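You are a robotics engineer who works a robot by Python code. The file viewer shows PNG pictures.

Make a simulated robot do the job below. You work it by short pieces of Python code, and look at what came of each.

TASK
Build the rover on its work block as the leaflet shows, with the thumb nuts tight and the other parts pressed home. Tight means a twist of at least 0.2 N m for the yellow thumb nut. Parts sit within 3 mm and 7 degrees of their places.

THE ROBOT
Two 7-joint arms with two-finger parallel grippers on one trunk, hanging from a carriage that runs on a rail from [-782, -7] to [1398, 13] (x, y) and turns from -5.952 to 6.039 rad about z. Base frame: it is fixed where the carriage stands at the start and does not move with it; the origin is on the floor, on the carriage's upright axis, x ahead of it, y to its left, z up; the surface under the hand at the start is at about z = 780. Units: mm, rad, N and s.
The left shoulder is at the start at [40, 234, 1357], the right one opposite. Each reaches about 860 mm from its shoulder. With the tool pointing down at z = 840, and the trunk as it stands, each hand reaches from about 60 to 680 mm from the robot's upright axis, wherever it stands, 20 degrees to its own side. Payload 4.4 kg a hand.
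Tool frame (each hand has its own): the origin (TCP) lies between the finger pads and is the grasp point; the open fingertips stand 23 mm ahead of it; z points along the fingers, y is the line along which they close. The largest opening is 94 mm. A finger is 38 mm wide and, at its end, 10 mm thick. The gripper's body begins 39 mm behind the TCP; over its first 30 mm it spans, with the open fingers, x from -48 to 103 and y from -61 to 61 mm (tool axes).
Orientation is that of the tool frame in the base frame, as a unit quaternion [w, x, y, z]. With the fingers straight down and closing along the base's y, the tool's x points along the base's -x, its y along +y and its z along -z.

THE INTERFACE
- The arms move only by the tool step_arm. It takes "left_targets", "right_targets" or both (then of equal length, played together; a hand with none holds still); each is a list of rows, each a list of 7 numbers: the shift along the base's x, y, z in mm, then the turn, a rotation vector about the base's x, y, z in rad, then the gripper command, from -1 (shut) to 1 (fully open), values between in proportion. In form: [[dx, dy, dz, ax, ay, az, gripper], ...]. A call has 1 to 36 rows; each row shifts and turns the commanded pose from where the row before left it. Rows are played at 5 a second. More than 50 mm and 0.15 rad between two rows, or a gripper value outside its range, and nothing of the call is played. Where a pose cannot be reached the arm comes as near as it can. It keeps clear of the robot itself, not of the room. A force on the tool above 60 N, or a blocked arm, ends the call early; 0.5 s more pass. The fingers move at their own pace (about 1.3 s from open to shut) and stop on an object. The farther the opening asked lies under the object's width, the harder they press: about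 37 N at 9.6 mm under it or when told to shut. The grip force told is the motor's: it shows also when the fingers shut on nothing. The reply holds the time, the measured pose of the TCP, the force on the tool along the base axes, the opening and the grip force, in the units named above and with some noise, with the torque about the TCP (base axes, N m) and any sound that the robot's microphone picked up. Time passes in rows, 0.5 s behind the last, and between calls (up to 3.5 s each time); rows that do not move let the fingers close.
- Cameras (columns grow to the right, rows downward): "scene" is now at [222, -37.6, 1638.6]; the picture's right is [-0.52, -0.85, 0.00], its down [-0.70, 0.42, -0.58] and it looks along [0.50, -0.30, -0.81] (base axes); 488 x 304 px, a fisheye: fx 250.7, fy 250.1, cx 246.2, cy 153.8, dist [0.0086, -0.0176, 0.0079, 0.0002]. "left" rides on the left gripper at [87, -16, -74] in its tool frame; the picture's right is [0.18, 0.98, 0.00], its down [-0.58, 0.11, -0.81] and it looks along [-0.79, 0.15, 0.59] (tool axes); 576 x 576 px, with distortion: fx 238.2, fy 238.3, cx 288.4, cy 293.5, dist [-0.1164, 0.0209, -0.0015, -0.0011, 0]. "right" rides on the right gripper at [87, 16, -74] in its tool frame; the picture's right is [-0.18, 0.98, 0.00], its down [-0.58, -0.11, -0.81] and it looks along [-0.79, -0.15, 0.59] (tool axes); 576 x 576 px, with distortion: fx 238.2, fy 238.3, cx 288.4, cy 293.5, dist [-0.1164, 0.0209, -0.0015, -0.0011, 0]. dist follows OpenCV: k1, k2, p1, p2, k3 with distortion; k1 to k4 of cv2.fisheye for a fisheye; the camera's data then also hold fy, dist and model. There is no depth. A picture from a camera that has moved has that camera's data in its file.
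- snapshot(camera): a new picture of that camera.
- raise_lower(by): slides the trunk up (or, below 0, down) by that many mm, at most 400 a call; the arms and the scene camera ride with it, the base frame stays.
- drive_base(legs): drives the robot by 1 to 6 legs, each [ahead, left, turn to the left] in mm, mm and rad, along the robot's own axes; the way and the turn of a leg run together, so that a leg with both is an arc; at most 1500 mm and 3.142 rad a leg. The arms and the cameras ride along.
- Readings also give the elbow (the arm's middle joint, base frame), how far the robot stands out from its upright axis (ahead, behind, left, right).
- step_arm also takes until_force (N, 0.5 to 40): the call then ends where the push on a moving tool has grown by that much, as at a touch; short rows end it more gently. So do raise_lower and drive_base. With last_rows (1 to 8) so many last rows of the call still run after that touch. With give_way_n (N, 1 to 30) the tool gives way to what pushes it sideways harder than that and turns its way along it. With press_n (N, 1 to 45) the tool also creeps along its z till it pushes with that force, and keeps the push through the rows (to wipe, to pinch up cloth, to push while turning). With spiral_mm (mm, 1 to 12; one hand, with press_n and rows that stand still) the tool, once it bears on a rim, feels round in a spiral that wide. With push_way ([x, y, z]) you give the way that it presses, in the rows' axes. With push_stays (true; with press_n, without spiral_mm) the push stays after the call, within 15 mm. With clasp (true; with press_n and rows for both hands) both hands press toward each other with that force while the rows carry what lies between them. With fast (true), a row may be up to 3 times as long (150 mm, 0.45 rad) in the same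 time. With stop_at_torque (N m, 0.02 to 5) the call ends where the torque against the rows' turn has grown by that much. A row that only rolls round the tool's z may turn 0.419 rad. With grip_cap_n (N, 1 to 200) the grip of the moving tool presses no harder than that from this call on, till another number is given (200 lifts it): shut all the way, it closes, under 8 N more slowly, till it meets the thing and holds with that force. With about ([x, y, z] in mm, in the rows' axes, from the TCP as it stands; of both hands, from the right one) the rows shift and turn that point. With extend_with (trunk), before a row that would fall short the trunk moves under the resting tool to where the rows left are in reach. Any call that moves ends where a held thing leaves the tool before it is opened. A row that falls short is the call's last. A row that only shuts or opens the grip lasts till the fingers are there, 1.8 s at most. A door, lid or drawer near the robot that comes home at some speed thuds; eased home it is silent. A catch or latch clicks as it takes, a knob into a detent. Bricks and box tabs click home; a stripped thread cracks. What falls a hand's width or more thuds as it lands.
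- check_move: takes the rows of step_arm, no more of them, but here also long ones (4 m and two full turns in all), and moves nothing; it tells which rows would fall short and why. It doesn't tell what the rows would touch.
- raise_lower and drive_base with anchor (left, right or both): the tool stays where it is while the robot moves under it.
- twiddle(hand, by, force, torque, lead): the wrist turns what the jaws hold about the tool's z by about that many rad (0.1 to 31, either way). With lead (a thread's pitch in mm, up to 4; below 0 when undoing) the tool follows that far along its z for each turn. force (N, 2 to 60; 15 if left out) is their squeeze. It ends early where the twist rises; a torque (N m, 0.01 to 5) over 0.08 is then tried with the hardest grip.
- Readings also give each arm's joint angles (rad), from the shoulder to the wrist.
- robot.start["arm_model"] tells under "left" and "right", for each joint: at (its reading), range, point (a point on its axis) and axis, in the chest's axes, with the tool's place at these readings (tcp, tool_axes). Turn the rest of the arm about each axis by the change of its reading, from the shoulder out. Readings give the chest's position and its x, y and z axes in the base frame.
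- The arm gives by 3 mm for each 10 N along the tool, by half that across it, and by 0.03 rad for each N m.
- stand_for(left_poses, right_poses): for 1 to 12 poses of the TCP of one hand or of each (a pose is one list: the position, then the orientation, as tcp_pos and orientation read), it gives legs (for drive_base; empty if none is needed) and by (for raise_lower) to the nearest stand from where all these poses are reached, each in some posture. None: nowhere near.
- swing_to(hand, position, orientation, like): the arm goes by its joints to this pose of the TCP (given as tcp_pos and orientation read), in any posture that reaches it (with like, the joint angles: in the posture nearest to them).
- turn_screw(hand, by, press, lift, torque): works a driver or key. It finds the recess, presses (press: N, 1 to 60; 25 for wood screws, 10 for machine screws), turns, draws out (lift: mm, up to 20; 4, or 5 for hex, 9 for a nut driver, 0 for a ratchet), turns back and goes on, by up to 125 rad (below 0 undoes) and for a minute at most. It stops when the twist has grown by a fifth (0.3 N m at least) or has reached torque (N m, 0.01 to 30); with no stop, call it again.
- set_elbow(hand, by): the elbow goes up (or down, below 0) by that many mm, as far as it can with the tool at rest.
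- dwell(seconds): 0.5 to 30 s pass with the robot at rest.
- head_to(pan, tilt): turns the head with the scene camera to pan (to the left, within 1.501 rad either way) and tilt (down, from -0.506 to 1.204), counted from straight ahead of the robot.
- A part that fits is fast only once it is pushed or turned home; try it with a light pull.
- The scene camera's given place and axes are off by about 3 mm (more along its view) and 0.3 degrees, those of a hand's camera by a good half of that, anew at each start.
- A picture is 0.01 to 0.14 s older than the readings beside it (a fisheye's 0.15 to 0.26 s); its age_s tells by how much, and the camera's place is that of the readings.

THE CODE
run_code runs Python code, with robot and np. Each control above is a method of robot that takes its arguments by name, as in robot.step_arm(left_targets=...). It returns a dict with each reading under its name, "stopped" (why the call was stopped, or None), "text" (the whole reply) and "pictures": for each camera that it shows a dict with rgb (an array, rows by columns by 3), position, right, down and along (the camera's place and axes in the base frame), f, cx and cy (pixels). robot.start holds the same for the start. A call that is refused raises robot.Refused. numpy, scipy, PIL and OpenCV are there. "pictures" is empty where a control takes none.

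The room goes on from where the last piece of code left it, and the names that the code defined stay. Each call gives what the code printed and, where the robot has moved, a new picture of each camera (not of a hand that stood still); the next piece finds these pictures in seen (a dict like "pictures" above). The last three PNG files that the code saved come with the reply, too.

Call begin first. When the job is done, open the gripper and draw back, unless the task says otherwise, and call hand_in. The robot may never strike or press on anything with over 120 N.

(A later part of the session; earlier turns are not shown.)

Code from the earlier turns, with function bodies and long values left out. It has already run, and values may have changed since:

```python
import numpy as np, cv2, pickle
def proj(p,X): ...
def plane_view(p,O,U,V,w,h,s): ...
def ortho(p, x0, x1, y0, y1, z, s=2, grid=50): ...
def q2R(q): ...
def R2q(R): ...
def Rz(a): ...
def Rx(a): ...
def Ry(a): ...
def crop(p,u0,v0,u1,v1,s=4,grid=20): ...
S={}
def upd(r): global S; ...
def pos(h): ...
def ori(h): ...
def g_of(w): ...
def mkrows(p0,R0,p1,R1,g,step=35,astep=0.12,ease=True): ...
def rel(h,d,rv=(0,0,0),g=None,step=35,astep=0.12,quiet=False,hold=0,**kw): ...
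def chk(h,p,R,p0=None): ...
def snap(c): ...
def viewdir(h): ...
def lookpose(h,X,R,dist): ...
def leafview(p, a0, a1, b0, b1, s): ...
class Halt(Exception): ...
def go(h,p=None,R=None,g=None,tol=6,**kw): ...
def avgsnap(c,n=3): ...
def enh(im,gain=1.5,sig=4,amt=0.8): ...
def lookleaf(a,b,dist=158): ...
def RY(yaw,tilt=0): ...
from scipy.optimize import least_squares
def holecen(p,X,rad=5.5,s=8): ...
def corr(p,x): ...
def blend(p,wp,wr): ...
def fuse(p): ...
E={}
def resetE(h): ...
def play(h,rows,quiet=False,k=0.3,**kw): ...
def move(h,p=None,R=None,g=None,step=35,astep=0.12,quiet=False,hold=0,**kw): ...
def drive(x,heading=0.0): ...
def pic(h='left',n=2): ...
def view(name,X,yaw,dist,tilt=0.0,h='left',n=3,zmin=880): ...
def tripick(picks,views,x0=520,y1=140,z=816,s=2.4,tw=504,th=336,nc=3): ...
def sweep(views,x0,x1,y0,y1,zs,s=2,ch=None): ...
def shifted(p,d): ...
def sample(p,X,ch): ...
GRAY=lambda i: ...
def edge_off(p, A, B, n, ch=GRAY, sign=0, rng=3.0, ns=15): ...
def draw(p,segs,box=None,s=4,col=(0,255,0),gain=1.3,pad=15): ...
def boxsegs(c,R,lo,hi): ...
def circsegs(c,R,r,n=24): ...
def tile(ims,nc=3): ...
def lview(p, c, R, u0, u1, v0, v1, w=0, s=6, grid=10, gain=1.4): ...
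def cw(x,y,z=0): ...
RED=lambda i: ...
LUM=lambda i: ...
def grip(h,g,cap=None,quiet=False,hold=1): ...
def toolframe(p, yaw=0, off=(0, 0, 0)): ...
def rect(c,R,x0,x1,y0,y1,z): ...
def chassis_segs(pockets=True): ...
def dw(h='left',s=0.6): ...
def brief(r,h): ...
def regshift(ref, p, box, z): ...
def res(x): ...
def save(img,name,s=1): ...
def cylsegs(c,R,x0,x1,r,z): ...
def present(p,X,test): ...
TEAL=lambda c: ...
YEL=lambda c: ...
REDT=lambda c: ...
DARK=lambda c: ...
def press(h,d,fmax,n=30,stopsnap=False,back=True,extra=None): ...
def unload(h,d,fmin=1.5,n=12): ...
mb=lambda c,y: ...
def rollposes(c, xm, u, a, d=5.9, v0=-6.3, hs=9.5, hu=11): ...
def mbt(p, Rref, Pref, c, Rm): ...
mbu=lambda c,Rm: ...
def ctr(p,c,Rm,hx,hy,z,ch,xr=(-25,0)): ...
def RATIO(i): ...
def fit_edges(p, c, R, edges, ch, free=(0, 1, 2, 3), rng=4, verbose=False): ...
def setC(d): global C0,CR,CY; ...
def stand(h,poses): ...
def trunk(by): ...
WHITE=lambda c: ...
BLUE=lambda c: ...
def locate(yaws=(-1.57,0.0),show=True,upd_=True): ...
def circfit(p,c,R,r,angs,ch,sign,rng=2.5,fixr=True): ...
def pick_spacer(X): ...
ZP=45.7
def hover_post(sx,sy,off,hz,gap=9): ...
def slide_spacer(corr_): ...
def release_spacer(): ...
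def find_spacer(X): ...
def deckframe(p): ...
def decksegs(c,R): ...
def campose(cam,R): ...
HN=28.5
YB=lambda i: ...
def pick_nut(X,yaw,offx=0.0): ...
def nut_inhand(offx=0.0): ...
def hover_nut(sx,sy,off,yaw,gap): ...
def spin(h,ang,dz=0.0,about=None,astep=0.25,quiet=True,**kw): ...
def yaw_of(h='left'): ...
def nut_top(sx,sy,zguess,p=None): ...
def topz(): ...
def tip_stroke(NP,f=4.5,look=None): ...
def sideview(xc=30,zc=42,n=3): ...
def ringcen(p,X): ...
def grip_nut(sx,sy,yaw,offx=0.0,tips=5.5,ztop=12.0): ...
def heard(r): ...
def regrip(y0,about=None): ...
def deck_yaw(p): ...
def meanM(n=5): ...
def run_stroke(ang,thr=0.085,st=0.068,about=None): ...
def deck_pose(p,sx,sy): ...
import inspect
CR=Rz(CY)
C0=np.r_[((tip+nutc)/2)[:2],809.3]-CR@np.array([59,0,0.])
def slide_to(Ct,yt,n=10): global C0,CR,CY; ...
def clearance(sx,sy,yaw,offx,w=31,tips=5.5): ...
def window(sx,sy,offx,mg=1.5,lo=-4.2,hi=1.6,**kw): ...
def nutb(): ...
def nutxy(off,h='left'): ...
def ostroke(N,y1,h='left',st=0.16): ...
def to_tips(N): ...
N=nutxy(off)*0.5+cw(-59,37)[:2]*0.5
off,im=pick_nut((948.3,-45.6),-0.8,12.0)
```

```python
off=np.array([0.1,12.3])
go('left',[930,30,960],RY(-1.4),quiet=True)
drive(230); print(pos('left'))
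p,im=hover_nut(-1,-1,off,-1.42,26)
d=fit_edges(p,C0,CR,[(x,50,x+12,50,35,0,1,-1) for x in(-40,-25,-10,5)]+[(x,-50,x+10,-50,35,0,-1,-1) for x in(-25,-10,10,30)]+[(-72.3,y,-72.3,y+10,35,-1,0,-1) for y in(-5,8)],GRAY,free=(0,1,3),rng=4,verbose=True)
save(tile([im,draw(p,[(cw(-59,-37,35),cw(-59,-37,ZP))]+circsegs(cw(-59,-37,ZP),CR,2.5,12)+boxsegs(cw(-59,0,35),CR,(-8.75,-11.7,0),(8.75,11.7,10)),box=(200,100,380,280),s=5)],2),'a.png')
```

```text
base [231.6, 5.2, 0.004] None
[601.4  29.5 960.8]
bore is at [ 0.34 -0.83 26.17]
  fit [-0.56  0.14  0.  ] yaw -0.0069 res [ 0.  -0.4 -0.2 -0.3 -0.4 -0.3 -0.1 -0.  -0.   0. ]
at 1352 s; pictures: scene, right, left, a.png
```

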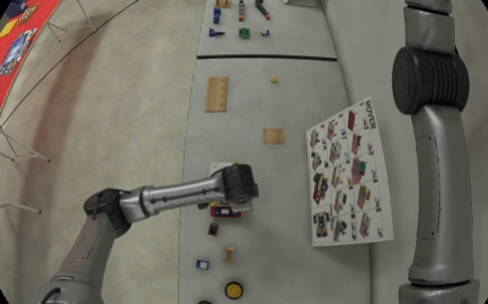

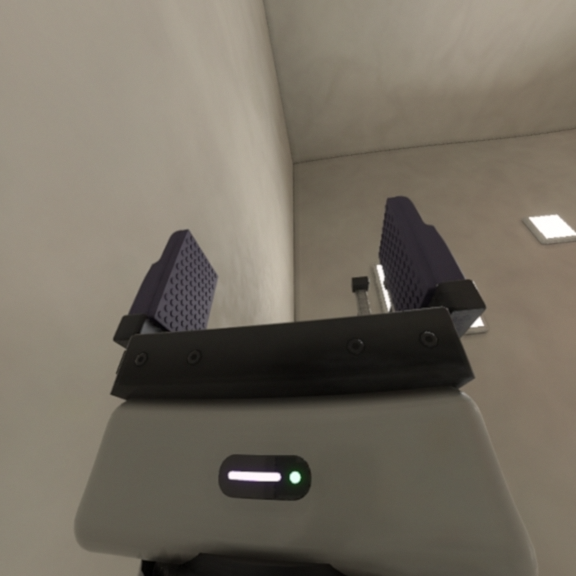

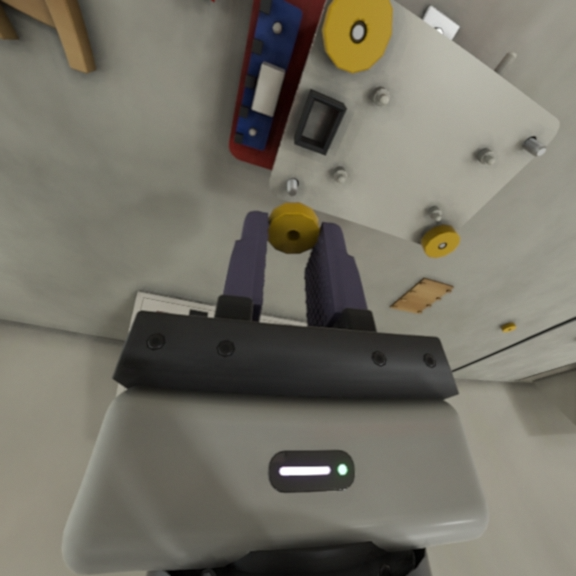

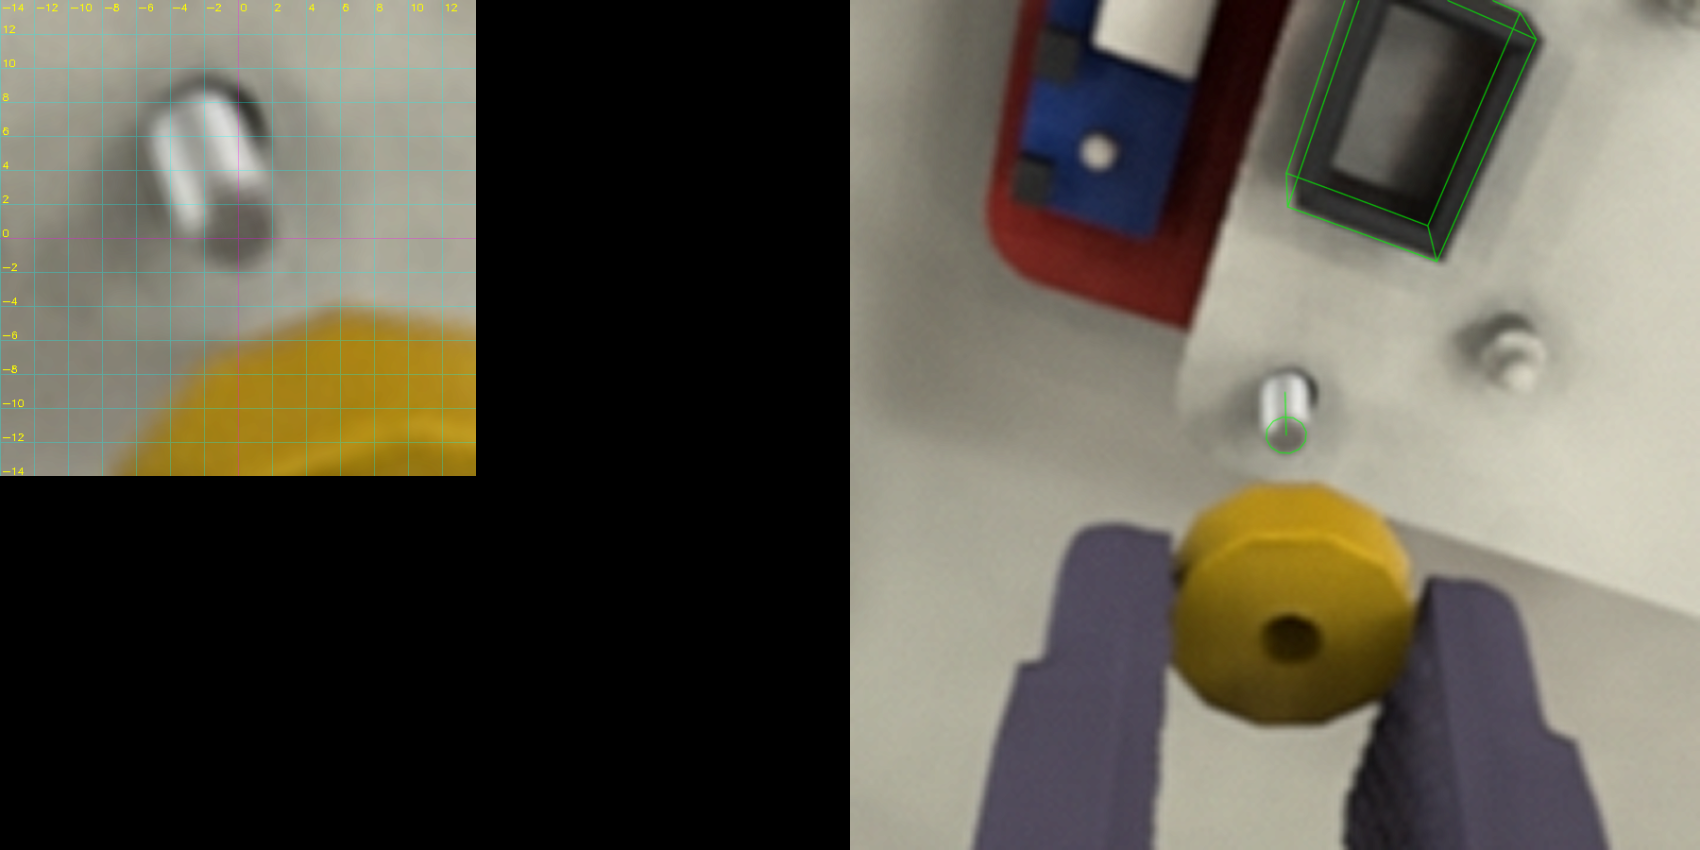

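```python
rel('left',[-0.2,0.6,0],quiet=True)
rel('left',[0,0,-23.5],step=5,until_force=3,quiet=True,hold=2)
press('left',[0,0,-0.8],2.5,n=20); print('nut bottom over deck',nutb())
assert nutb()<5.5
N=nutxy(off); print(N,cw(-59,-37))
ostroke(N,-2.38); print(nutb())
regrip(-1.42,about=N); ostroke(N,-2.38); print(nutb())
p=pic(); save(crop(p,220,150,360,290,s=6),'a.png')
```

```text
886.1:0.7(1) | 883.8:-0.3(1) | 883.0:-0.6(1) | 883.1:-0.5(0) | 882.6:-0.3(1) | 881.6:0.2(1) | 879.9:0.1(1) | 879.1:0.2(0) | 879.2:0.3(1) | 876.9:0.4(1) | 876.4:-0.1(1) | 876.4:4.0(3)
t=1362 pos [584.2, 21.7, 876.4] F [-2.5, 0.3, 4.0] M [0.04, 0.0, 0.0] w 24.4 gf 17.0
nut bottom over deck 3.6000000000000227
[582.393  33.82 ] [582.876  32.925 809.3  ]
[(np.float64(-0.0), [-1.1, 0.2, 3.1]), (np.float64(0.07), [-1.0, -0.1, 3.3]), (np.float64(0.04), [-0.2, -0.1, 2.5]), (np.float64(0.05), [-0.4, 1.0, 0.3]), (np.float64(-0.0), [-1.4, 1.3, 2.9]), (np.float64(-0.03), [-0.8, 0.2, 0.0]), (np.float64(-0.0), [-0.6, -0.4, -0.5])]
4.100000000000023
[(np.float64(0.03), [-1.5, -0.7, 0.1]), (np.float64(0.03), [-1.0, 0.4, 0.6]), (np.float64(0.04), [0.8, 0.7, 0.3]), (np.float64(0.02), [0.0, 0.8, -0.7]), (np.float64(0.02), [0.5, -0.1, -0.8]), (np.float64(-0.01), [0.6, 0.5, -0.1])]
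3.7000000000000455
at 1379 s; pictures: scene, left, a.png
```

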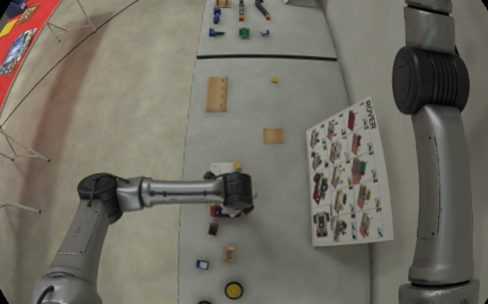

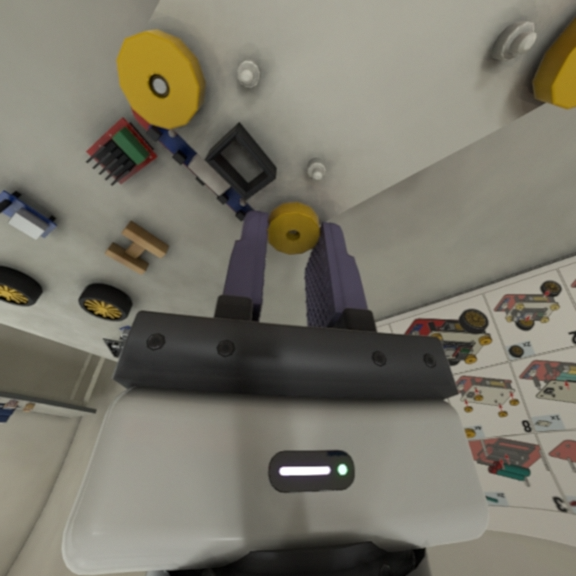

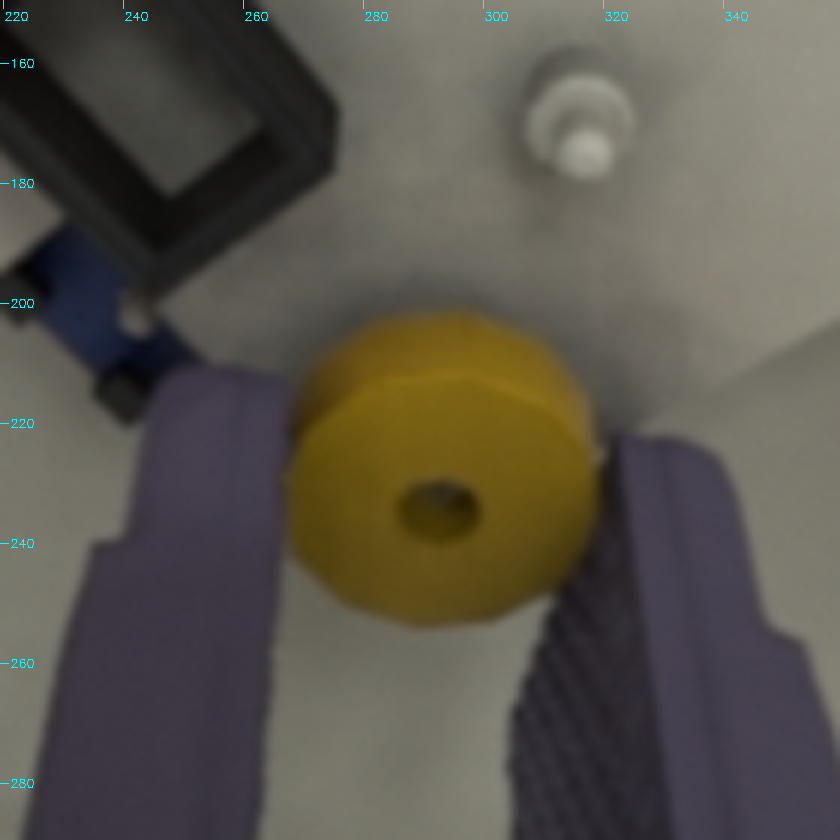

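```python
N=nutxy(off)*0.5+cw(-59,-37)[:2]*0.5; print(N)
to_tips(N)
for i in range(5):
    tip_stroke(N); dp=deck_pose(pic(),-1,-1); print(dp)
    if abs(dp[2])>30: break
```

```text
[582.655  32.722]
884.9:-0.2(1) | 883.6:0.4(0) | 883.5:0.0(0) | 882.4:0.1(1) | 882.3:0.4(1) | 882.2:2.6(1)
t=1393 pos [580.7, 32.1, 882.2] F [0.1, 0.6, 2.6] M [0.03, 0.0, 0.01] w 0.0 gf 11.6
stroke: top 14.9 -> [(np.float64(14.5), [-0.9, 2.0, 2.8], 0.03), (np.float64(14.2), [2.4, -2.1, 1.8], -0.01)]
[-0.3 -1.8  1.1]
883.0:-0.2(1) | 881.6:0.2(1) | 881.7:-0.2(1) | 881.0:0.5(1) | 880.9:3.2(1)
t=1406 pos [583.3, 31.8, 880.9] F [-0.1, -1.3, 3.2] M [-0.04, 0.01, -0.01] w 0.0 gf 12.0
stroke: top 13.6 -> [(np.float64(13.7), [-2.6, 0.8, 7.1], 0.01), (np.float64(12.5), [0.5, 0.9, 4.8], 0.01)]
[-0.2 -0.4  8.4]
880.8:0.5(1) | 880.8:0.2(1) | 880.8:3.0(0)
t=1419 pos [583.5, 33.3, 880.8] F [0.0, 0.4, 3.0] M [0.02, 0.05, -0.01] w 0.0 gf 11.9
stroke: top 13.5 -> [(np.float64(13.5), [-1.0, -1.9, 2.1], 0.01), (np.float64(12.4), [-0.7, -0.1, 4.0], 0.03)]
[-0.1 -2.1 11.8]
881.0:2.7(1)
t=1429 pos [581.7, 33.0, 881.0] F [-0.8, 0.0, 2.7] M [0.02, -0.01, -0.01] w 0.0 gf 10.9
stroke: top 13.7 -> [(np.float64(12.1), [-1.1, 0.3, 6.4], 0.03), (np.float64(11.7), [1.6, -1.1, 3.5], 0.01)]
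[ 0.1 -1.3 -0.1]
878.7:1.8(1) | 878.7:3.1(1)
t=1441 pos [583.3, 33.3, 878.7] F [-1.1, 0.5, 3.1] M [-0.04, -0.03, 0.01] w 0.0 gf 11.2
stroke: top 11.4 -> [(np.float64(12.7), [-0.5, 0.4, 6.4], 0.0), (np.float64(12.1), [-0.9, -2.7, 2.8], 0.03)]
[ -1.3  -0.8 -22.6]
at 1446 s; pictures: scene, left
```

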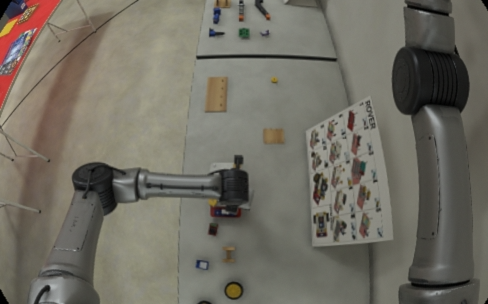

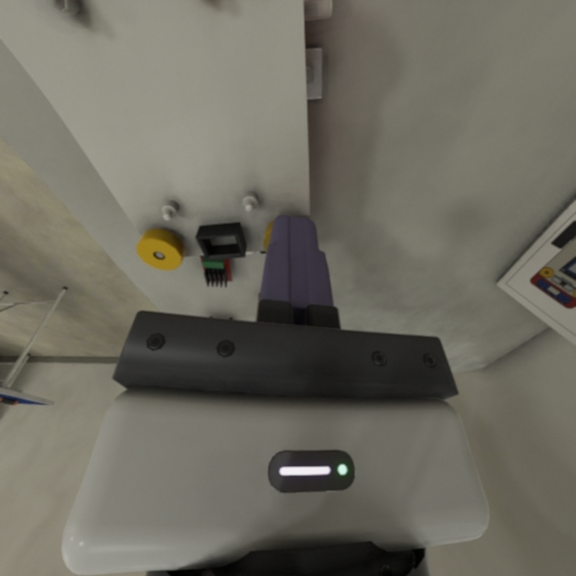

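```python
def yawL():
    y=yaw_of(); return y-2*np.pi if y>1.9 else y
rel('left',[0,0,10],step=5,quiet=True); resetE('left')
rel('left',[0,0,60],quiet=True); spin('left',-0.6-yawL(),astep=0.35)
go('left',[620,20,960],RY(-0.6),quiet=True)
drive(730); print(pos('left'),S['stands out'])
off,im=pick_nut((1095.3,-111.4),-0.6,12.0); save(im,'a.png')
```

```text
base [736.7, 8.0, 0.006] None
[1123.5   24.4  960.4] [796.0, 94.0, 380.0, 325.0]
seen at [-0.596 -0.078  0.   ] 76.0
t=1464 pos [1104.6, -118.8, 808.3] F [0.3, 0.8, -0.1] M [0.0, 0.02, -0.01] w 24.9 gf 17.5
nut hole in hand [ 0.718 12.504 11.803]
at 1465 s; pictures: scene, right, left, a.png
```

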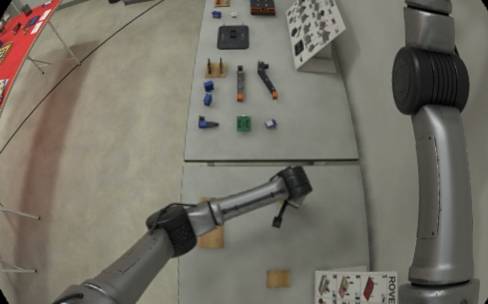

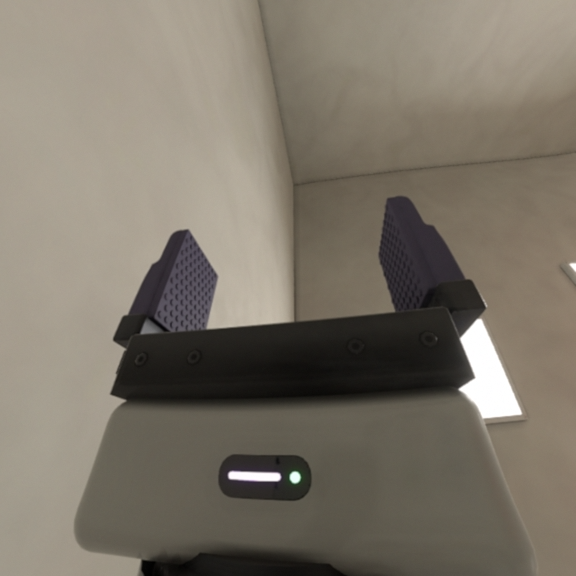

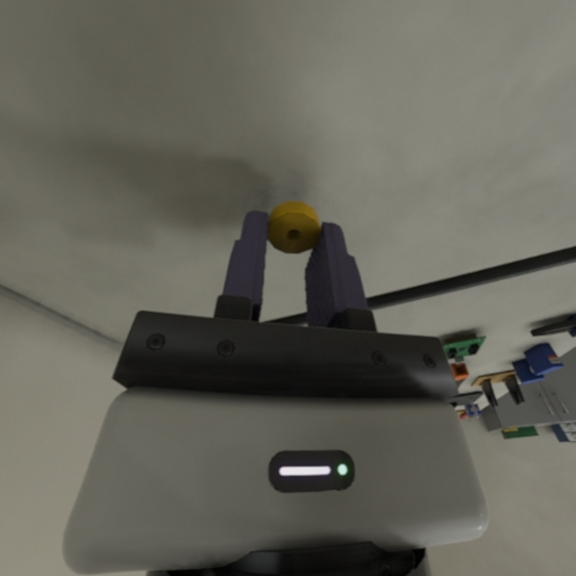

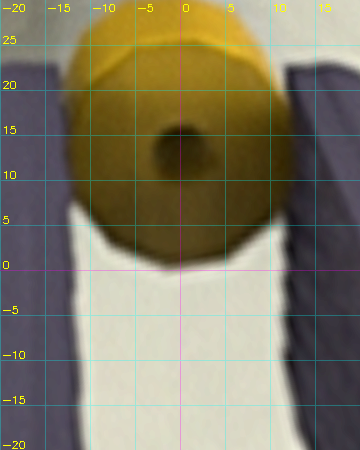

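```python
off=np.array([0.15,12.9])
go('left',[1120,60,970],RY(0.3),quiet=True)
drive(290); print(pos('left'))
p,im=hover_nut(1,1,off,1.2,28)
ED2=[(x,50,x+12,50,35,0,1,-1) for x in(-10,5,20,32)]+[(x,-50,x+10,-50,35,0,-1,-1) for x in(-25,-10,10,30)]+[(72.3,y,72.3,y+10,35,1,0,-1) for y in(-18,-5,8)]
d=fit_edges(p,C0,CR,ED2,GRAY,free=(0,1,3),rng=4,verbose=True)
save(tile([im,draw(p,[(cw(59,37,35),cw(59,37,ZP))]+circsegs(cw(59,37,ZP),CR,2.5,12),box=(200,100,380,280),s=5)],2),'a.png')
```

```text
base [291.0, 0.8, 0.001] None
[675.3  55.6 968.3]
bore is at [ 0.96  0.87 28.47]
  fit [-1.39 -1.45  0.  ] yaw -0.0067 res [-0.  0.  0. -0.  0. -0. -0.]
at 1474 s; pictures: scene, right, left, a.png
```

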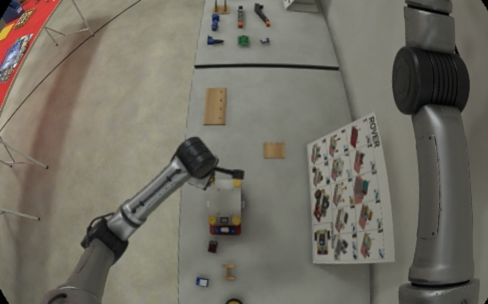

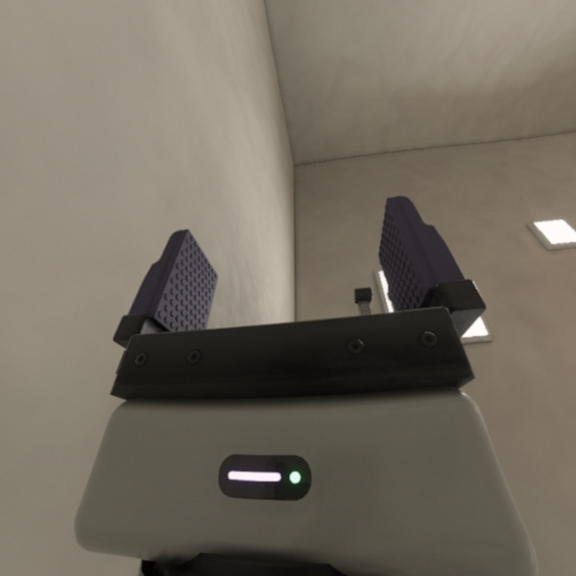

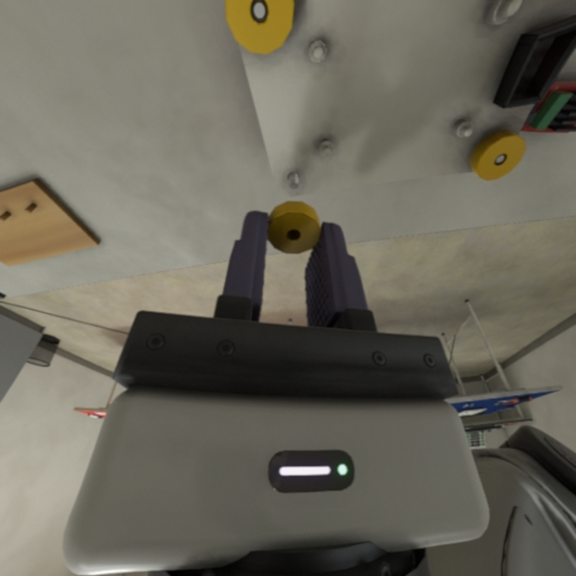

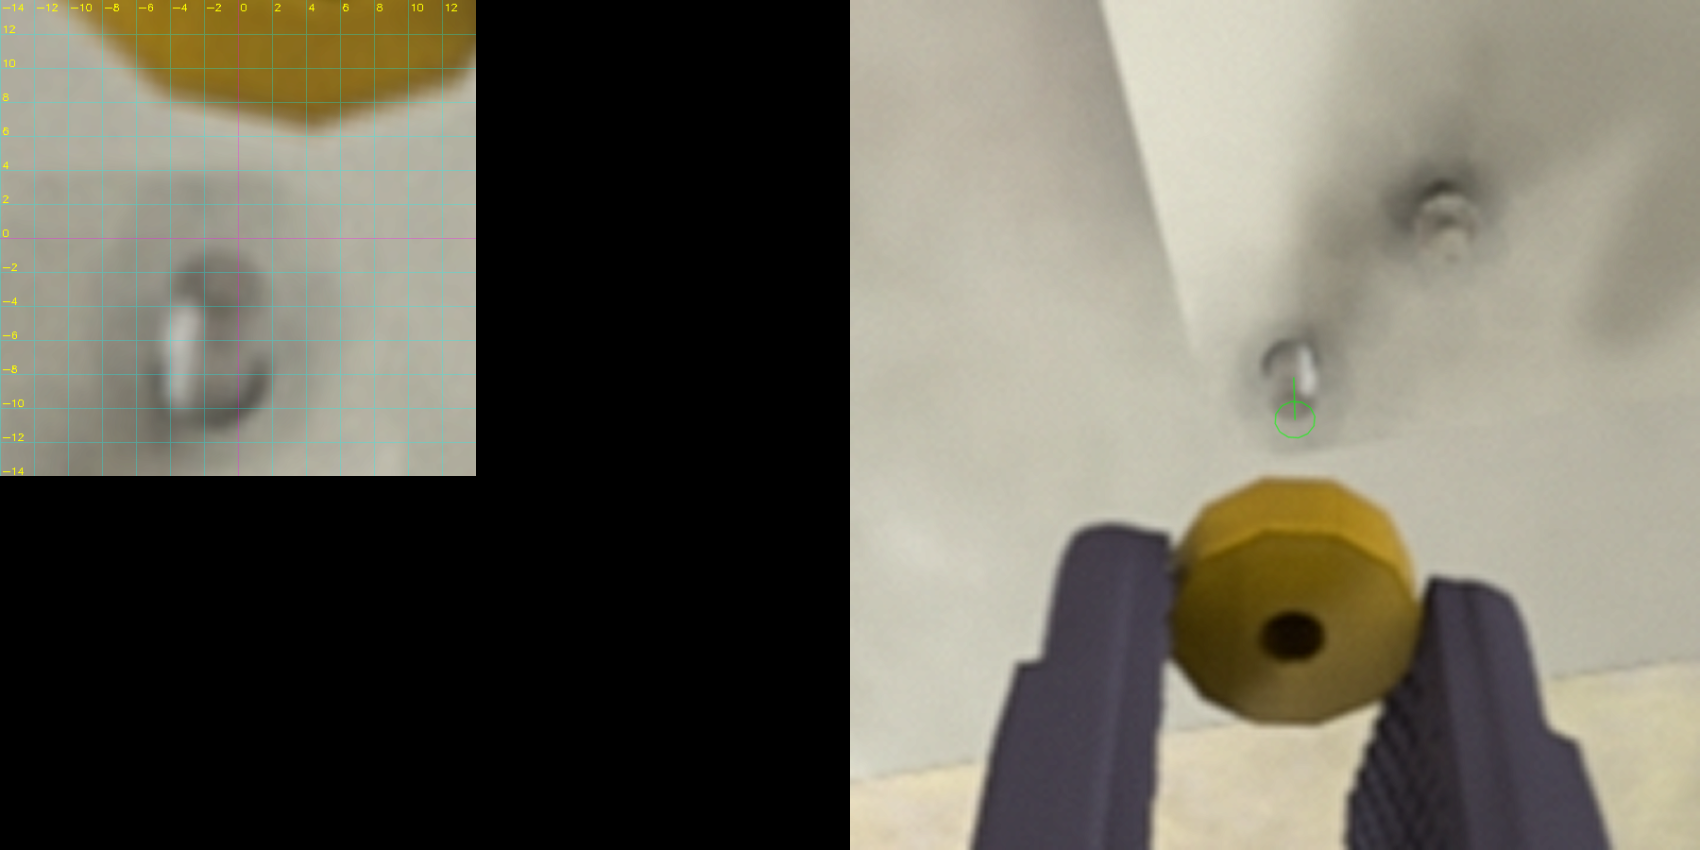

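```python
setC([-1.2,-1.4,0,-0.0067])
rel('left',[-1.2,-2.5,-2],quiet=True,hold=2)
p=pic(n=3); c,Rt=toolframe(p,0,(off[0],off[1],-HN)); print(c-cw(59,37,ZP))
save(lview(p,np.r_[c[:2],C0[2]+ZP],np.eye(3),-14,14,-14,14,0,18,2,1.3),'a.png')
```

```text
chassis [640.288  69.148 809.3  ] yaw 0.0041 from start [-2.012 -1.652]
[ 0.926 -0.204 26.3  ]
at 1475 s; pictures: scene, a.png
```

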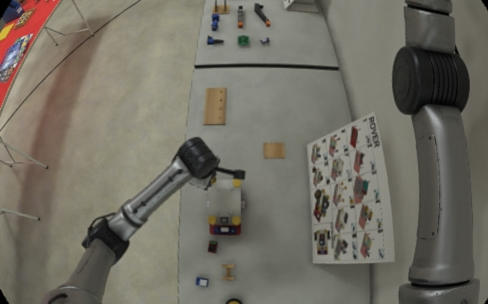

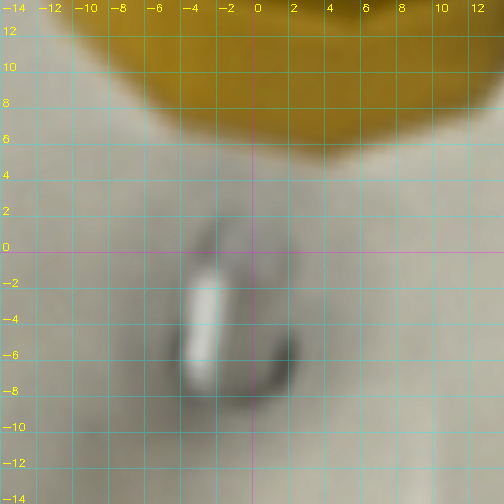

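```python
rel('left',[-0.3,0,0],quiet=True)
rel('left',[0,0,-23.5],step=5,until_force=3,quiet=True,hold=2)
press('left',[0,0,-0.8],2.5,n=20); print('nut bottom over deck',nutb())
assert nutb()<5.5
N=nutxy(off); print(N,cw(59,37))
ostroke(N,-0.33); print(nutb())
N=nutxy(off)*0.5+cw(59,37)[:2]*0.5; print(N)
to_tips(N)
for i in range(5):
    tip_stroke(N); dp=deck_pose(pic(),1,1); print(dp)
```

```text
886.5:0.0(1) | 884.3:-0.2(1) | 884.4:1.3(1) | 882.2:0.0(0) | 883.4:0.6(1) | 881.2:0.4(0) | 881.3:-0.2(1) | 880.0:-0.8(1) | 878.4:0.1(0) | 878.4:0.6(0) | 877.5:0.3(0) | 877.0:-0.4(1) | 875.5:-0.1(1) | 875.5:-0.1(1) | 875.4:3.3(1)
t=1487 pos [703.8, 118.6, 875.4] F [-0.7, 0.1, 3.3] M [0.01, 0.06, 0.01] w 24.9 gf 17.5
nut bottom over deck 2.6000000000000227
[699.216 106.377] [699.135 106.39  809.3  ]
[(np.float64(0.01), [1.5, 1.8, 3.4]), (np.float64(0.03), [0.4, -0.6, 3.5]), (np.float64(0.04), [0.2, 0.2, 3.3]), (np.float64(-0.01), [1.7, -0.3, 3.0]), (np.float64(0.0), [1.3, 0.6, 3.9]), (np.float64(0.06), [1.8, 0.2, 2.3]), (np.float64(-0.01), [2.3, 1.1, 3.0]), (np.float64(-0.03), [3.1, -1.1, 3.1]), (np.float64(0.07), [2.2, -0.7, 3.1]), (np.float64(0.03), [2.4, 0.5, 2.5])]
2.7000000000000455
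[699.531 106.188]
884.0:1.5(1) | 883.3:0.8(0) | 883.3:0.2(1) | 882.7:1.0(1) | 882.7:2.4(1)
t=1508 pos [699.1, 108.1, 882.7] F [-1.2, 0.5, 2.4] M [0.02, 0.02, 0.02] w 0.0 gf 8.0
stroke: top 15.4 -> [(np.float64(15.1), [0.7, -1.5, 3.9], 0.03), (np.float64(14.2), [1.3, 2.0, 5.8], 0.04)]
[  4.    1.5 -50.1]
882.3:0.4(0) | 883.0:-0.9(1) | 881.0:2.2(2)
t=1521 pos [699.1, 107.9, 881.0] F [1.7, 0.7, 2.2] M [-0.06, -0.06, -0.02] w 0.0 gf 8.1
stroke: top 13.7 -> [(np.float64(14.3), [-0.8, -0.6, 6.7], 0.04), (np.float64(13.6), [1.0, -0.2, 3.5], -0.01)]
[ 3.4  1.4 -9.4]
881.3:-0.2(1) | 881.1:-0.9(1) | 881.0:2.9(1)
t=1533 pos [699.6, 105.9, 881.0] F [-1.0, -0.2, 2.9] M [-0.05, 0.0, -0.01] w 0.0 gf 8.2
stroke: top 13.7 -> [(np.float64(13.1), [0.4, -0.6, 2.3], 0.0), (np.float64(12.7), [-0.5, -0.1, 7.3], 0.04)]
[  2.5   0.9 -29.3]
879.2:0.0(0) | 879.3:0.3(0) | 879.1:3.1(1)
t=1545 pos [699.9, 105.2, 879.1] F [0.6, -0.6, 3.1] M [0.05, 0.03, -0.02] w 0.0 gf 8.2
stroke: top 11.8 -> [(np.float64(11.4), [-1.7, 0.8, 5.7], 0.02), (np.float64(11.0), [0.3, 0.3, 5.5], 0.06)]
[ 1.3 -0.7 23.5]
879.3:4.0(1)
t=1556 pos [699.5, 106.1, 879.3] F [-0.9, -0.3, 4.0] M [-0.01, -0.01, 0.05] w 0.0 gf 8.7
stroke: top 12.0 -> [(np.float64(11.0), [-1.1, 0.2, 6.4], 0.01), (np.float64(11.2), [1.5, -0.3, 2.0], 0.0)]
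[1.7 1.8 8.5]
at 1561 s; pictures: scene, left
```

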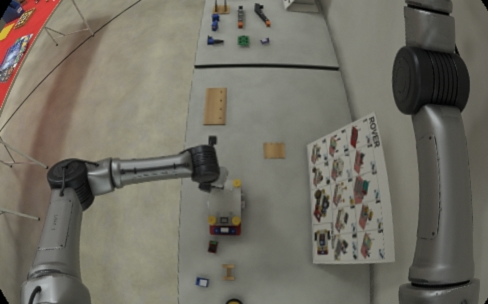

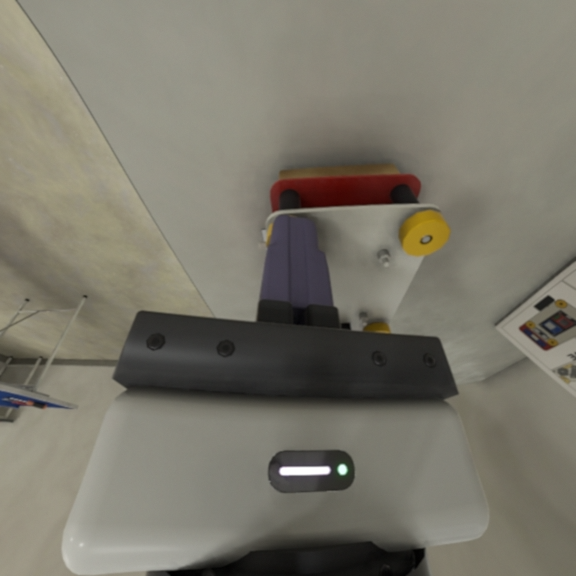

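```python
rel('left',[0,0,10],step=5,quiet=True); resetE('left')
rel('left',[0,0,70],quiet=True,g=1); spin('left',-1.57-yawL(),astep=0.35)
def nut_fit(p,which=None,verbose=True):
    P=[];Q=[]
    for sx in(-1,1):
        for sy in(-1,1):
            if which and (sx,sy) not in which: continue
            X=cw(59*sx,37*sy,47); uv=proj(p,np.array([X]))[0]
            if uv.min()<25 or uv.max()>550: continue
            v=X-p['position']; a0=np.arctan2(v[1],v[0]); el=np.hypot(v[0],v[1])/-v[2]
            span=np.pi if el<0.15 else 1.5
            c,r,e=circfit(p,X,np.eye(3),12.7,a0+np.linspace(-span,span,20),YB,-1,4.5)
            if e<0.6: P.append([59*sx,37*sy]); Q.append(c[:2])
            if verbose: print(sx,sy,np.round(c-X,2),round(e,2))
    P=np.array(P,float);Q=np.array(Q); a=P-P.mean(0); b=Q-Q.mean(0)
    th=np.arctan2((a[:,0]*b[:,1]-a[:,1]*b[:,0]).sum(),(a*b).sum()); c=Q.mean(0)-Rz(th)[:2,:2]@P.mean(0)
    if verbose: print('centre',np.round(c,2),'yaw %.4f'%th,'res',np.round(Q-(P@Rz(th)[:2,:2].T+c),1).tolist())
    return c,th
p=view('rv',cw(0,-5,35),-1.57,170,0.29)
c,th=nut_fit(p)
save(lview(p,C0,CR,-110,110,-80,80,47,5,20,1.2),'a.png')
```

```text
-1 -1 [0.38 1.45 0.  ] 0.09
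1 -1 [-0.68  0.32  0.  ] 0.07
1 1 [ 0.23 -0.48  0.  ] 0.07
centre [640.4   69.79] yaw -0.0067 res [[0.7, 0.2], [-0.4, 0.3], [-0.3, -0.5]]
at 1567 s; pictures: scene, left, a.png
```

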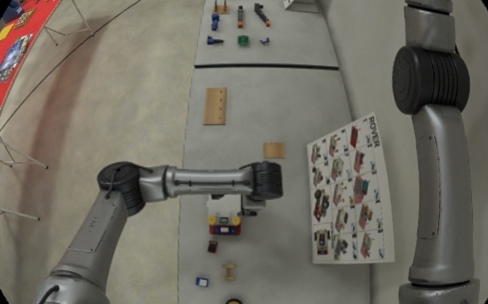

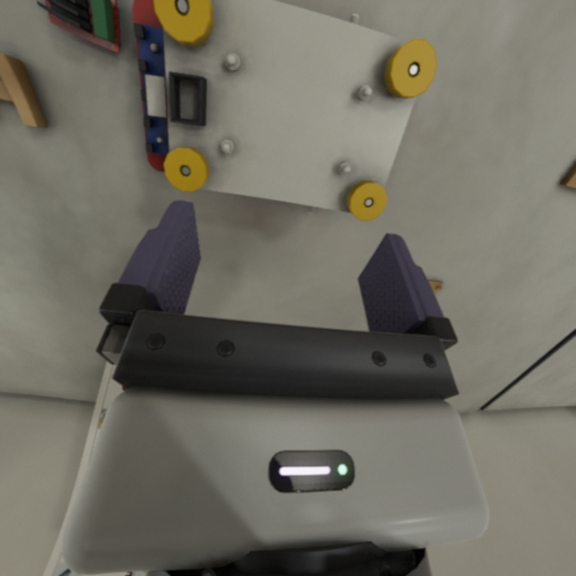

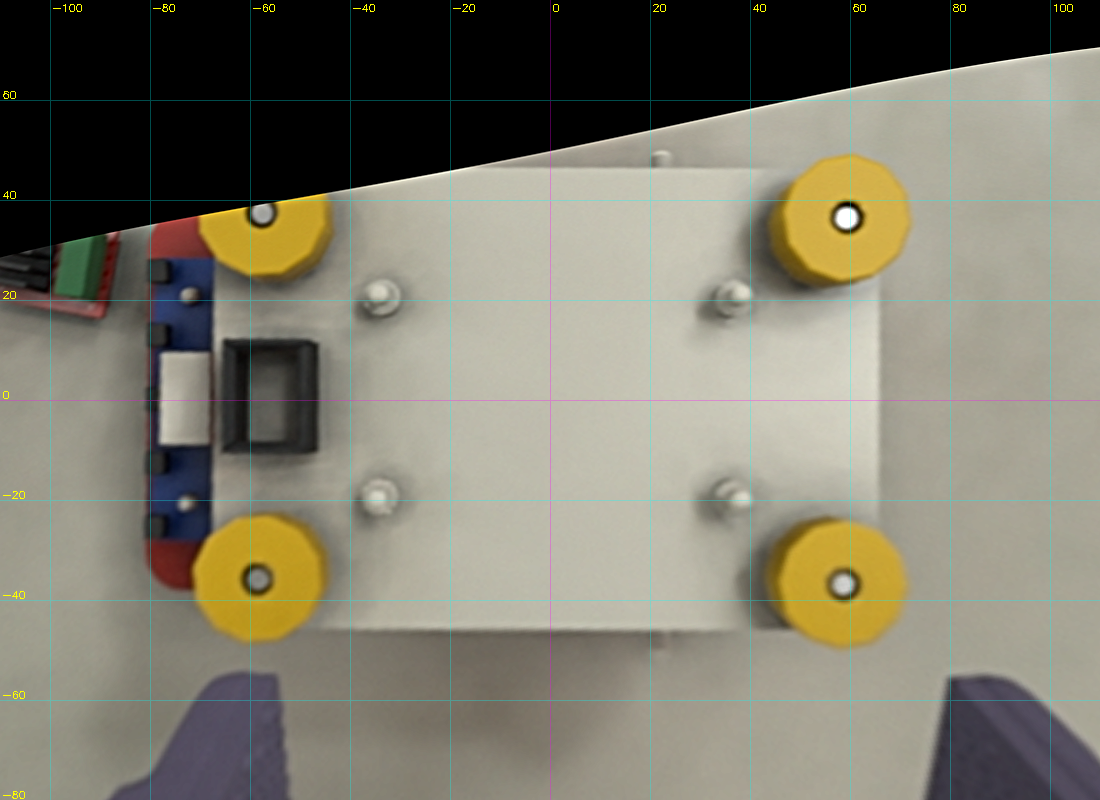

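```python
C0=np.r_[c,809.3]; CY=th; CR=Rz(CY)
am=robot.start['arm_model']
import json
print(json.dumps(am['right'],default=lambda o:np.round(o,3).tolist())[:1800])
def nutpose(sx,sy,yaw,offx=-12,tips=5.5):
    R=RY(yaw); return cw(59*sx,37*sy,35+tips+23)-R[:,0]*offx,R
r=robot.stand_for(left_poses=[[*map(float,p_),*R2q(R_)] for p_,R_ in [nutpose(-1,1,-0.75),nutpose(-1,1,-1.7),nutpose(1,1,-1.4),nutpose(1,1,-3.4)]],
 right_poses=[[*map(float,p_),*R2q(R_)] for p_,R_ in [nutpose(1,-1,3.4),nutpose(1,-1,1.4),nutpose(-1,-1,0.75),nutpose(-1,-1,1.7)]]); print(r['text'])
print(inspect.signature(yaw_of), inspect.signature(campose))
```

```text
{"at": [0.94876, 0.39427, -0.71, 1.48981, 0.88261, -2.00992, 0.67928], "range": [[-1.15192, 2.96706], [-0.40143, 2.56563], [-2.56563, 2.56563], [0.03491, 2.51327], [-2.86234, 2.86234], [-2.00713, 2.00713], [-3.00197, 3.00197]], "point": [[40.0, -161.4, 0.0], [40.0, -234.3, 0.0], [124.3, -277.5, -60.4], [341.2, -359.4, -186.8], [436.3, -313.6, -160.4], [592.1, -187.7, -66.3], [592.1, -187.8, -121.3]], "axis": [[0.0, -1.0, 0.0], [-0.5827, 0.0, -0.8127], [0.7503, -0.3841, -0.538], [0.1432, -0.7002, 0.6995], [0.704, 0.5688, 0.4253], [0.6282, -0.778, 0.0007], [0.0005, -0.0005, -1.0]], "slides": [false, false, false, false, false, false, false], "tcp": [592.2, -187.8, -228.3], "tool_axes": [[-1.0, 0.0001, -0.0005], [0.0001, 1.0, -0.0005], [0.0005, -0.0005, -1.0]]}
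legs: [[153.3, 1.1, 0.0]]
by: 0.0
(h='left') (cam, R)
at 1567 s; pictures: scene
```

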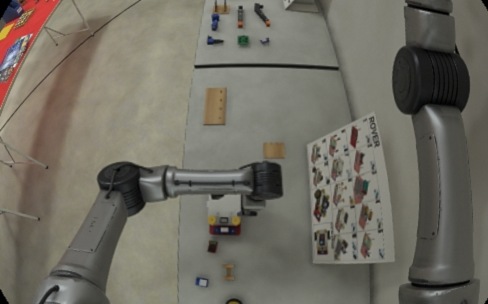

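```python
from scipy.spatial.transform import Rotation as Ro
def fk(h,q,cp,cR):
    m=am[h]; Rm=np.eye(3); t=np.zeros(3); pts=[]
    for i in range(7):
        P=np.array(m['point'][i]); a=np.array(m['axis'][i]); a=a/np.linalg.norm(a)
        pts.append(Rm@P+t); Ri=Ro.from_rotvec(a*(q[i]-m['at'][i])).as_matrix()
        t=t+Rm@(P-Ri@P); Rm=Rm@Ri
    T=Rm@np.array(m['tcp'])+t; Rt=Rm@np.array(m['tool_axes']).T
    return cp+cR@T,cR@Rt,[cp+cR@x for x in pts]
cp=np.array(S['chest position']); cR=np.array(S['chest axes']).T
for h in('left','right'):
    T,Rt,pts=fk(h,S[h+'_joint angles'],cp,cR); print(T-pos(h),pts[3]-S[h+'_elbow'],np.abs(Rt-ori(h)).max())
def dleaf(P):
    a=np.array([-218,780.]); b=np.array([-369,1040.]); u=(b-a)/np.linalg.norm(b-a)
    s=np.clip((P[1:]-a)@u,0,np.linalg.norm(b-a)); q=a+s*u
    return np.linalg.norm(np.r_[P[0]-np.clip(P[0],440,875),P[1:]-q])
def armclear(el,wr):
    return min(dleaf(el+(wr-el)*t)-(62 if t==0 else 50) for t in(0,.25,.5,.75)), el[1]-62+475
def ik(h,p,R,cp,cR,q0,sw=None):
    lo,hi=np.array(am[h]['range']).T
    def f(q):
        T,Rt,pts=fk(h,q,cp,cR); return np.r_[T-p,200*Ro.from_matrix(Rt@R.T).as_rotvec(),0.5*(q-q0)]
    s=least_squares(f,np.clip(q0,lo+0.03,hi-0.03),bounds=(lo+0.02,hi-0.02)); T,Rt,pts=fk(h,s.x,cp,cR)
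    return s.x,np.linalg.norm(s.fun[:6]),pts
qL=np.array([0.665,0.339,-1.33,1.656,0.728,-1.529,0.335]); print(S['left_joint angles'],S['left_elbow'],S['left_tcp_pos'])
for bx,hd,cz in[(290,0,1355),(200,0,1355),(200,0.2,1355),(200,0.2,1410),(130,0.2,1400),(290,0.3,1420)]:
    cp=np.array([bx,4,cz]); cR=Rz(hd); o=[]
    for a in[(1,-1,3.4),(1,-1,1.4),(-1,-1,0.75),(-1,-1,1.7)]:
        p_,R_=nutpose(*a); q0=np.array([0.6,0.3,-1.0,1.6,0.7,-1.5,0.3]); best=None
        for q6 in(-2,0,2):
            q0[6]=q6; q,e,pts=ik('right',p_,R_,cp,cR,q0.copy())
            if best is None or e<best[1]-0.5: best=(q,e,pts)
        q,e,pts=best; o.append((round(e),np.round(q,1).tolist(),np.round(pts[3]).tolist(),np.round(armclear(pts[3],pts[5])).tolist()))
    print(bx,hd,cz); [print('   ',x) for x in o]
```

```text
[-0.426 -0.106  1.205] [1.83  0.141 0.409] 0.0014107611672602993
[ 0.978 -0.18   1.866] [ 1.048 -0.14   0.109] 0.001947221198084536
[0.86, 0.199, -1.588, 1.719, 0.852, -1.817, -0.03] [612.7, 281.0, 1108.4] [647.2, 4.5, 917.0]
290 0 1355
    (0, [0.6, 0.1, -1.2, 1.5, 0.6, -1.6, -2.2], [562.0, -255.0, 1061.0], [47.0, 158.0])
    (0, [0.3, -0.0, -0.7, 1.5, 0.2, -1.8, -0.7], [453.0, -195.0, 1002.0], [70.0, 218.0])
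    (0, [-0.2, -0.2, -0.6, 1.8, -0.2, -1.8, -0.2], [296.0, -144.0, 991.0], [160.0, 269.0])
    (0, [0.1, 0.0, -0.9, 1.8, 0.1, -1.8, -0.8], [374.0, -225.0, 982.0], [54.0, 188.0])
200 0 1355
    (0, [0.8, 0.0, -1.2, 1.1, 0.7, -1.5, -2.4], [508.0, -214.0, 1092.0], [98.0, 199.0])
    (0, [0.5, -0.1, -0.7, 1.2, 0.3, -1.6, -0.7], [443.0, -185.0, 1042.0], [98.0, 228.0])
    (0, [0.1, -0.2, -0.5, 1.6, -0.1, -1.8, -0.2], [296.0, -145.0, 993.0], [161.0, 268.0])
    (0, [0.3, 0.0, -0.8, 1.6, 0.2, -1.8, -0.9], [360.0, -215.0, 999.0], [76.0, 198.0])
200 0.2 1355
    (0, [0.7, 0.3, -1.1, 1.3, 0.7, -1.5, -2.3], [542.0, -241.0, 1081.0], [70.0, 172.0])
    (0, [0.4, 0.1, -0.6, 1.4, 0.3, -1.7, -0.6], [454.0, -197.0, 1019.0], [76.0, 216.0])
    (0, [-0.0, -0.2, -0.4, 1.8, -0.2, -1.8, -0.2], [297.0, -145.0, 986.0], [157.0, 268.0])
    (0, [0.2, 0.1, -0.7, 1.8, 0.2, -1.8, -0.8], [375.0, -227.0, 990.0], [55.0, 186.0])
200 0.2 1410
    (0, [0.7, 0.2, -1.1, 1.2, 0.7, -1.4, -2.4], [531.0, -222.0, 1125.0], [108.0, 191.0])
    (0, [0.4, 0.1, -0.6, 1.2, 0.3, -1.5, -0.6], [455.0, -195.0, 1075.0], [106.0, 218.0])
    (0, [-0.0, -0.1, -0.4, 1.6, -0.1, -1.7, -0.2], [302.0, -159.0, 1039.0], [166.0, 254.0])
    (0, [0.2, 0.1, -0.7, 1.6, 0.2, -1.6, -0.8], [373.0, -229.0, 1045.0], [78.0, 184.0])
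130 0.2 1400
    (0, [0.8, 0.1, -1.1, 0.8, 0.7, -1.3, -2.6], [489.0, -178.0, 1145.0], [156.0, 235.0])
    (0, [0.6, 0.1, -0.7, 1.0, 0.4, -1.4, -0.7], [445.0, -176.0, 1105.0], [138.0, 237.0])
    (0, [0.2, -0.1, -0.4, 1.5, 0.0, -1.7, -0.1], [302.0, -160.0, 1039.0], [165.0, 253.0])
    (0, [0.3, 0.1, -0.7, 1.4, 0.3, -1.6, -0.8], [361.0, -218.0, 1053.0], [97.0, 195.0])
290 0.3 1420
    (0, [0.5, 0.4, -1.1, 1.5, 0.6, -1.4, -2.1], [602.0, -264.0, 1110.0], [64.0, 149.0])
    (0, [0.1, 0.1, -0.5, 1.6, 0.1, -1.6, -0.6], [468.0, -213.0, 1051.0], [79.0, 200.0])
    (0, [-0.3, -0.2, -0.3, 1.8, -0.2, -1.6, -0.2], [305.0, -161.0, 1059.0], [171.0, 252.0])
    (0, [-0.1, 0.2, -0.7, 1.8, 0.1, -1.6, -0.7], [397.0, -247.0, 1046.0], [55.0, 166.0])
at 1567 s; pictures: none, as the robot has not moved
```

```python
go('left',[680,190,990],RY(-1.3),quiet=True,g=g_of(34))
drive(190,0.08); trunk(30)
print(pos('left'),pos('right'),S['stands out'],S['robot x, y, heading'])
def rclear():
    el=np.array(S['right_elbow']); wr=pos('right')-ori('right')[:,2]*162
    return np.round(armclear(el,wr))
def rgo(p,R,piece=70,h='right',verbose=True,**kw):
    p0,R0=E[h]; p=np.asarray(p,float); rv=Ro.from_matrix(R@R0.T).as_rotvec()
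    n=int(max(1,np.ceil(np.linalg.norm(p-p0)/piece),np.ceil(np.linalg.norm(rv)/0.3))); o=[]
    for i in range(1,n+1):
        go(h,p0+(p-p0)*i/n,Ro.from_rotvec(rv*i/n).as_matrix()@R0,quiet=True,**kw); c=rclear(); o.append(c.tolist())
        if c[0]<30 or c[1]<45: print(o,S['right_elbow']); raise Halt('elbow near')
    if verbose: print('clear (leaflet, wall)',o,'elbow',S['right_elbow'])
rgo([900,-140,1300],RY(0,-0.9))
rgo([760,-90,1080],RY(0.3,-0.25))
print(S['right_joint angles'],S['stands out'])
```

```text
base [186.7, 5.4, 0.078] None
chest [190.5, 2.0, 1381.1] None
[ 563.   218.4 1019.1] [ 978.8 -169.4 1679.6] [796.0, 94.0, 558.0, 325.0] [186.2, 5.4, 0.078]
clear (leaflet, wall) [[289.0, 181.0], [247.0, 180.0], [208.0, 180.0], [179.0, 181.0], [151.0, 180.0], [126.0, 180.0]] elbow [561.0, -233.2, 1170.4]
clear (leaflet, wall) [[106.0, 176.0], [94.0, 180.0], [87.0, 182.0], [77.0, 183.0]] elbow [468.4, -230.4, 1077.4]
[0.543, 0.077, -0.337, 1.696, 0.23, -1.93, 0.169] [599.0, 94.0, 558.0, 315.0]
at 1584 s; pictures: scene, right, left
```

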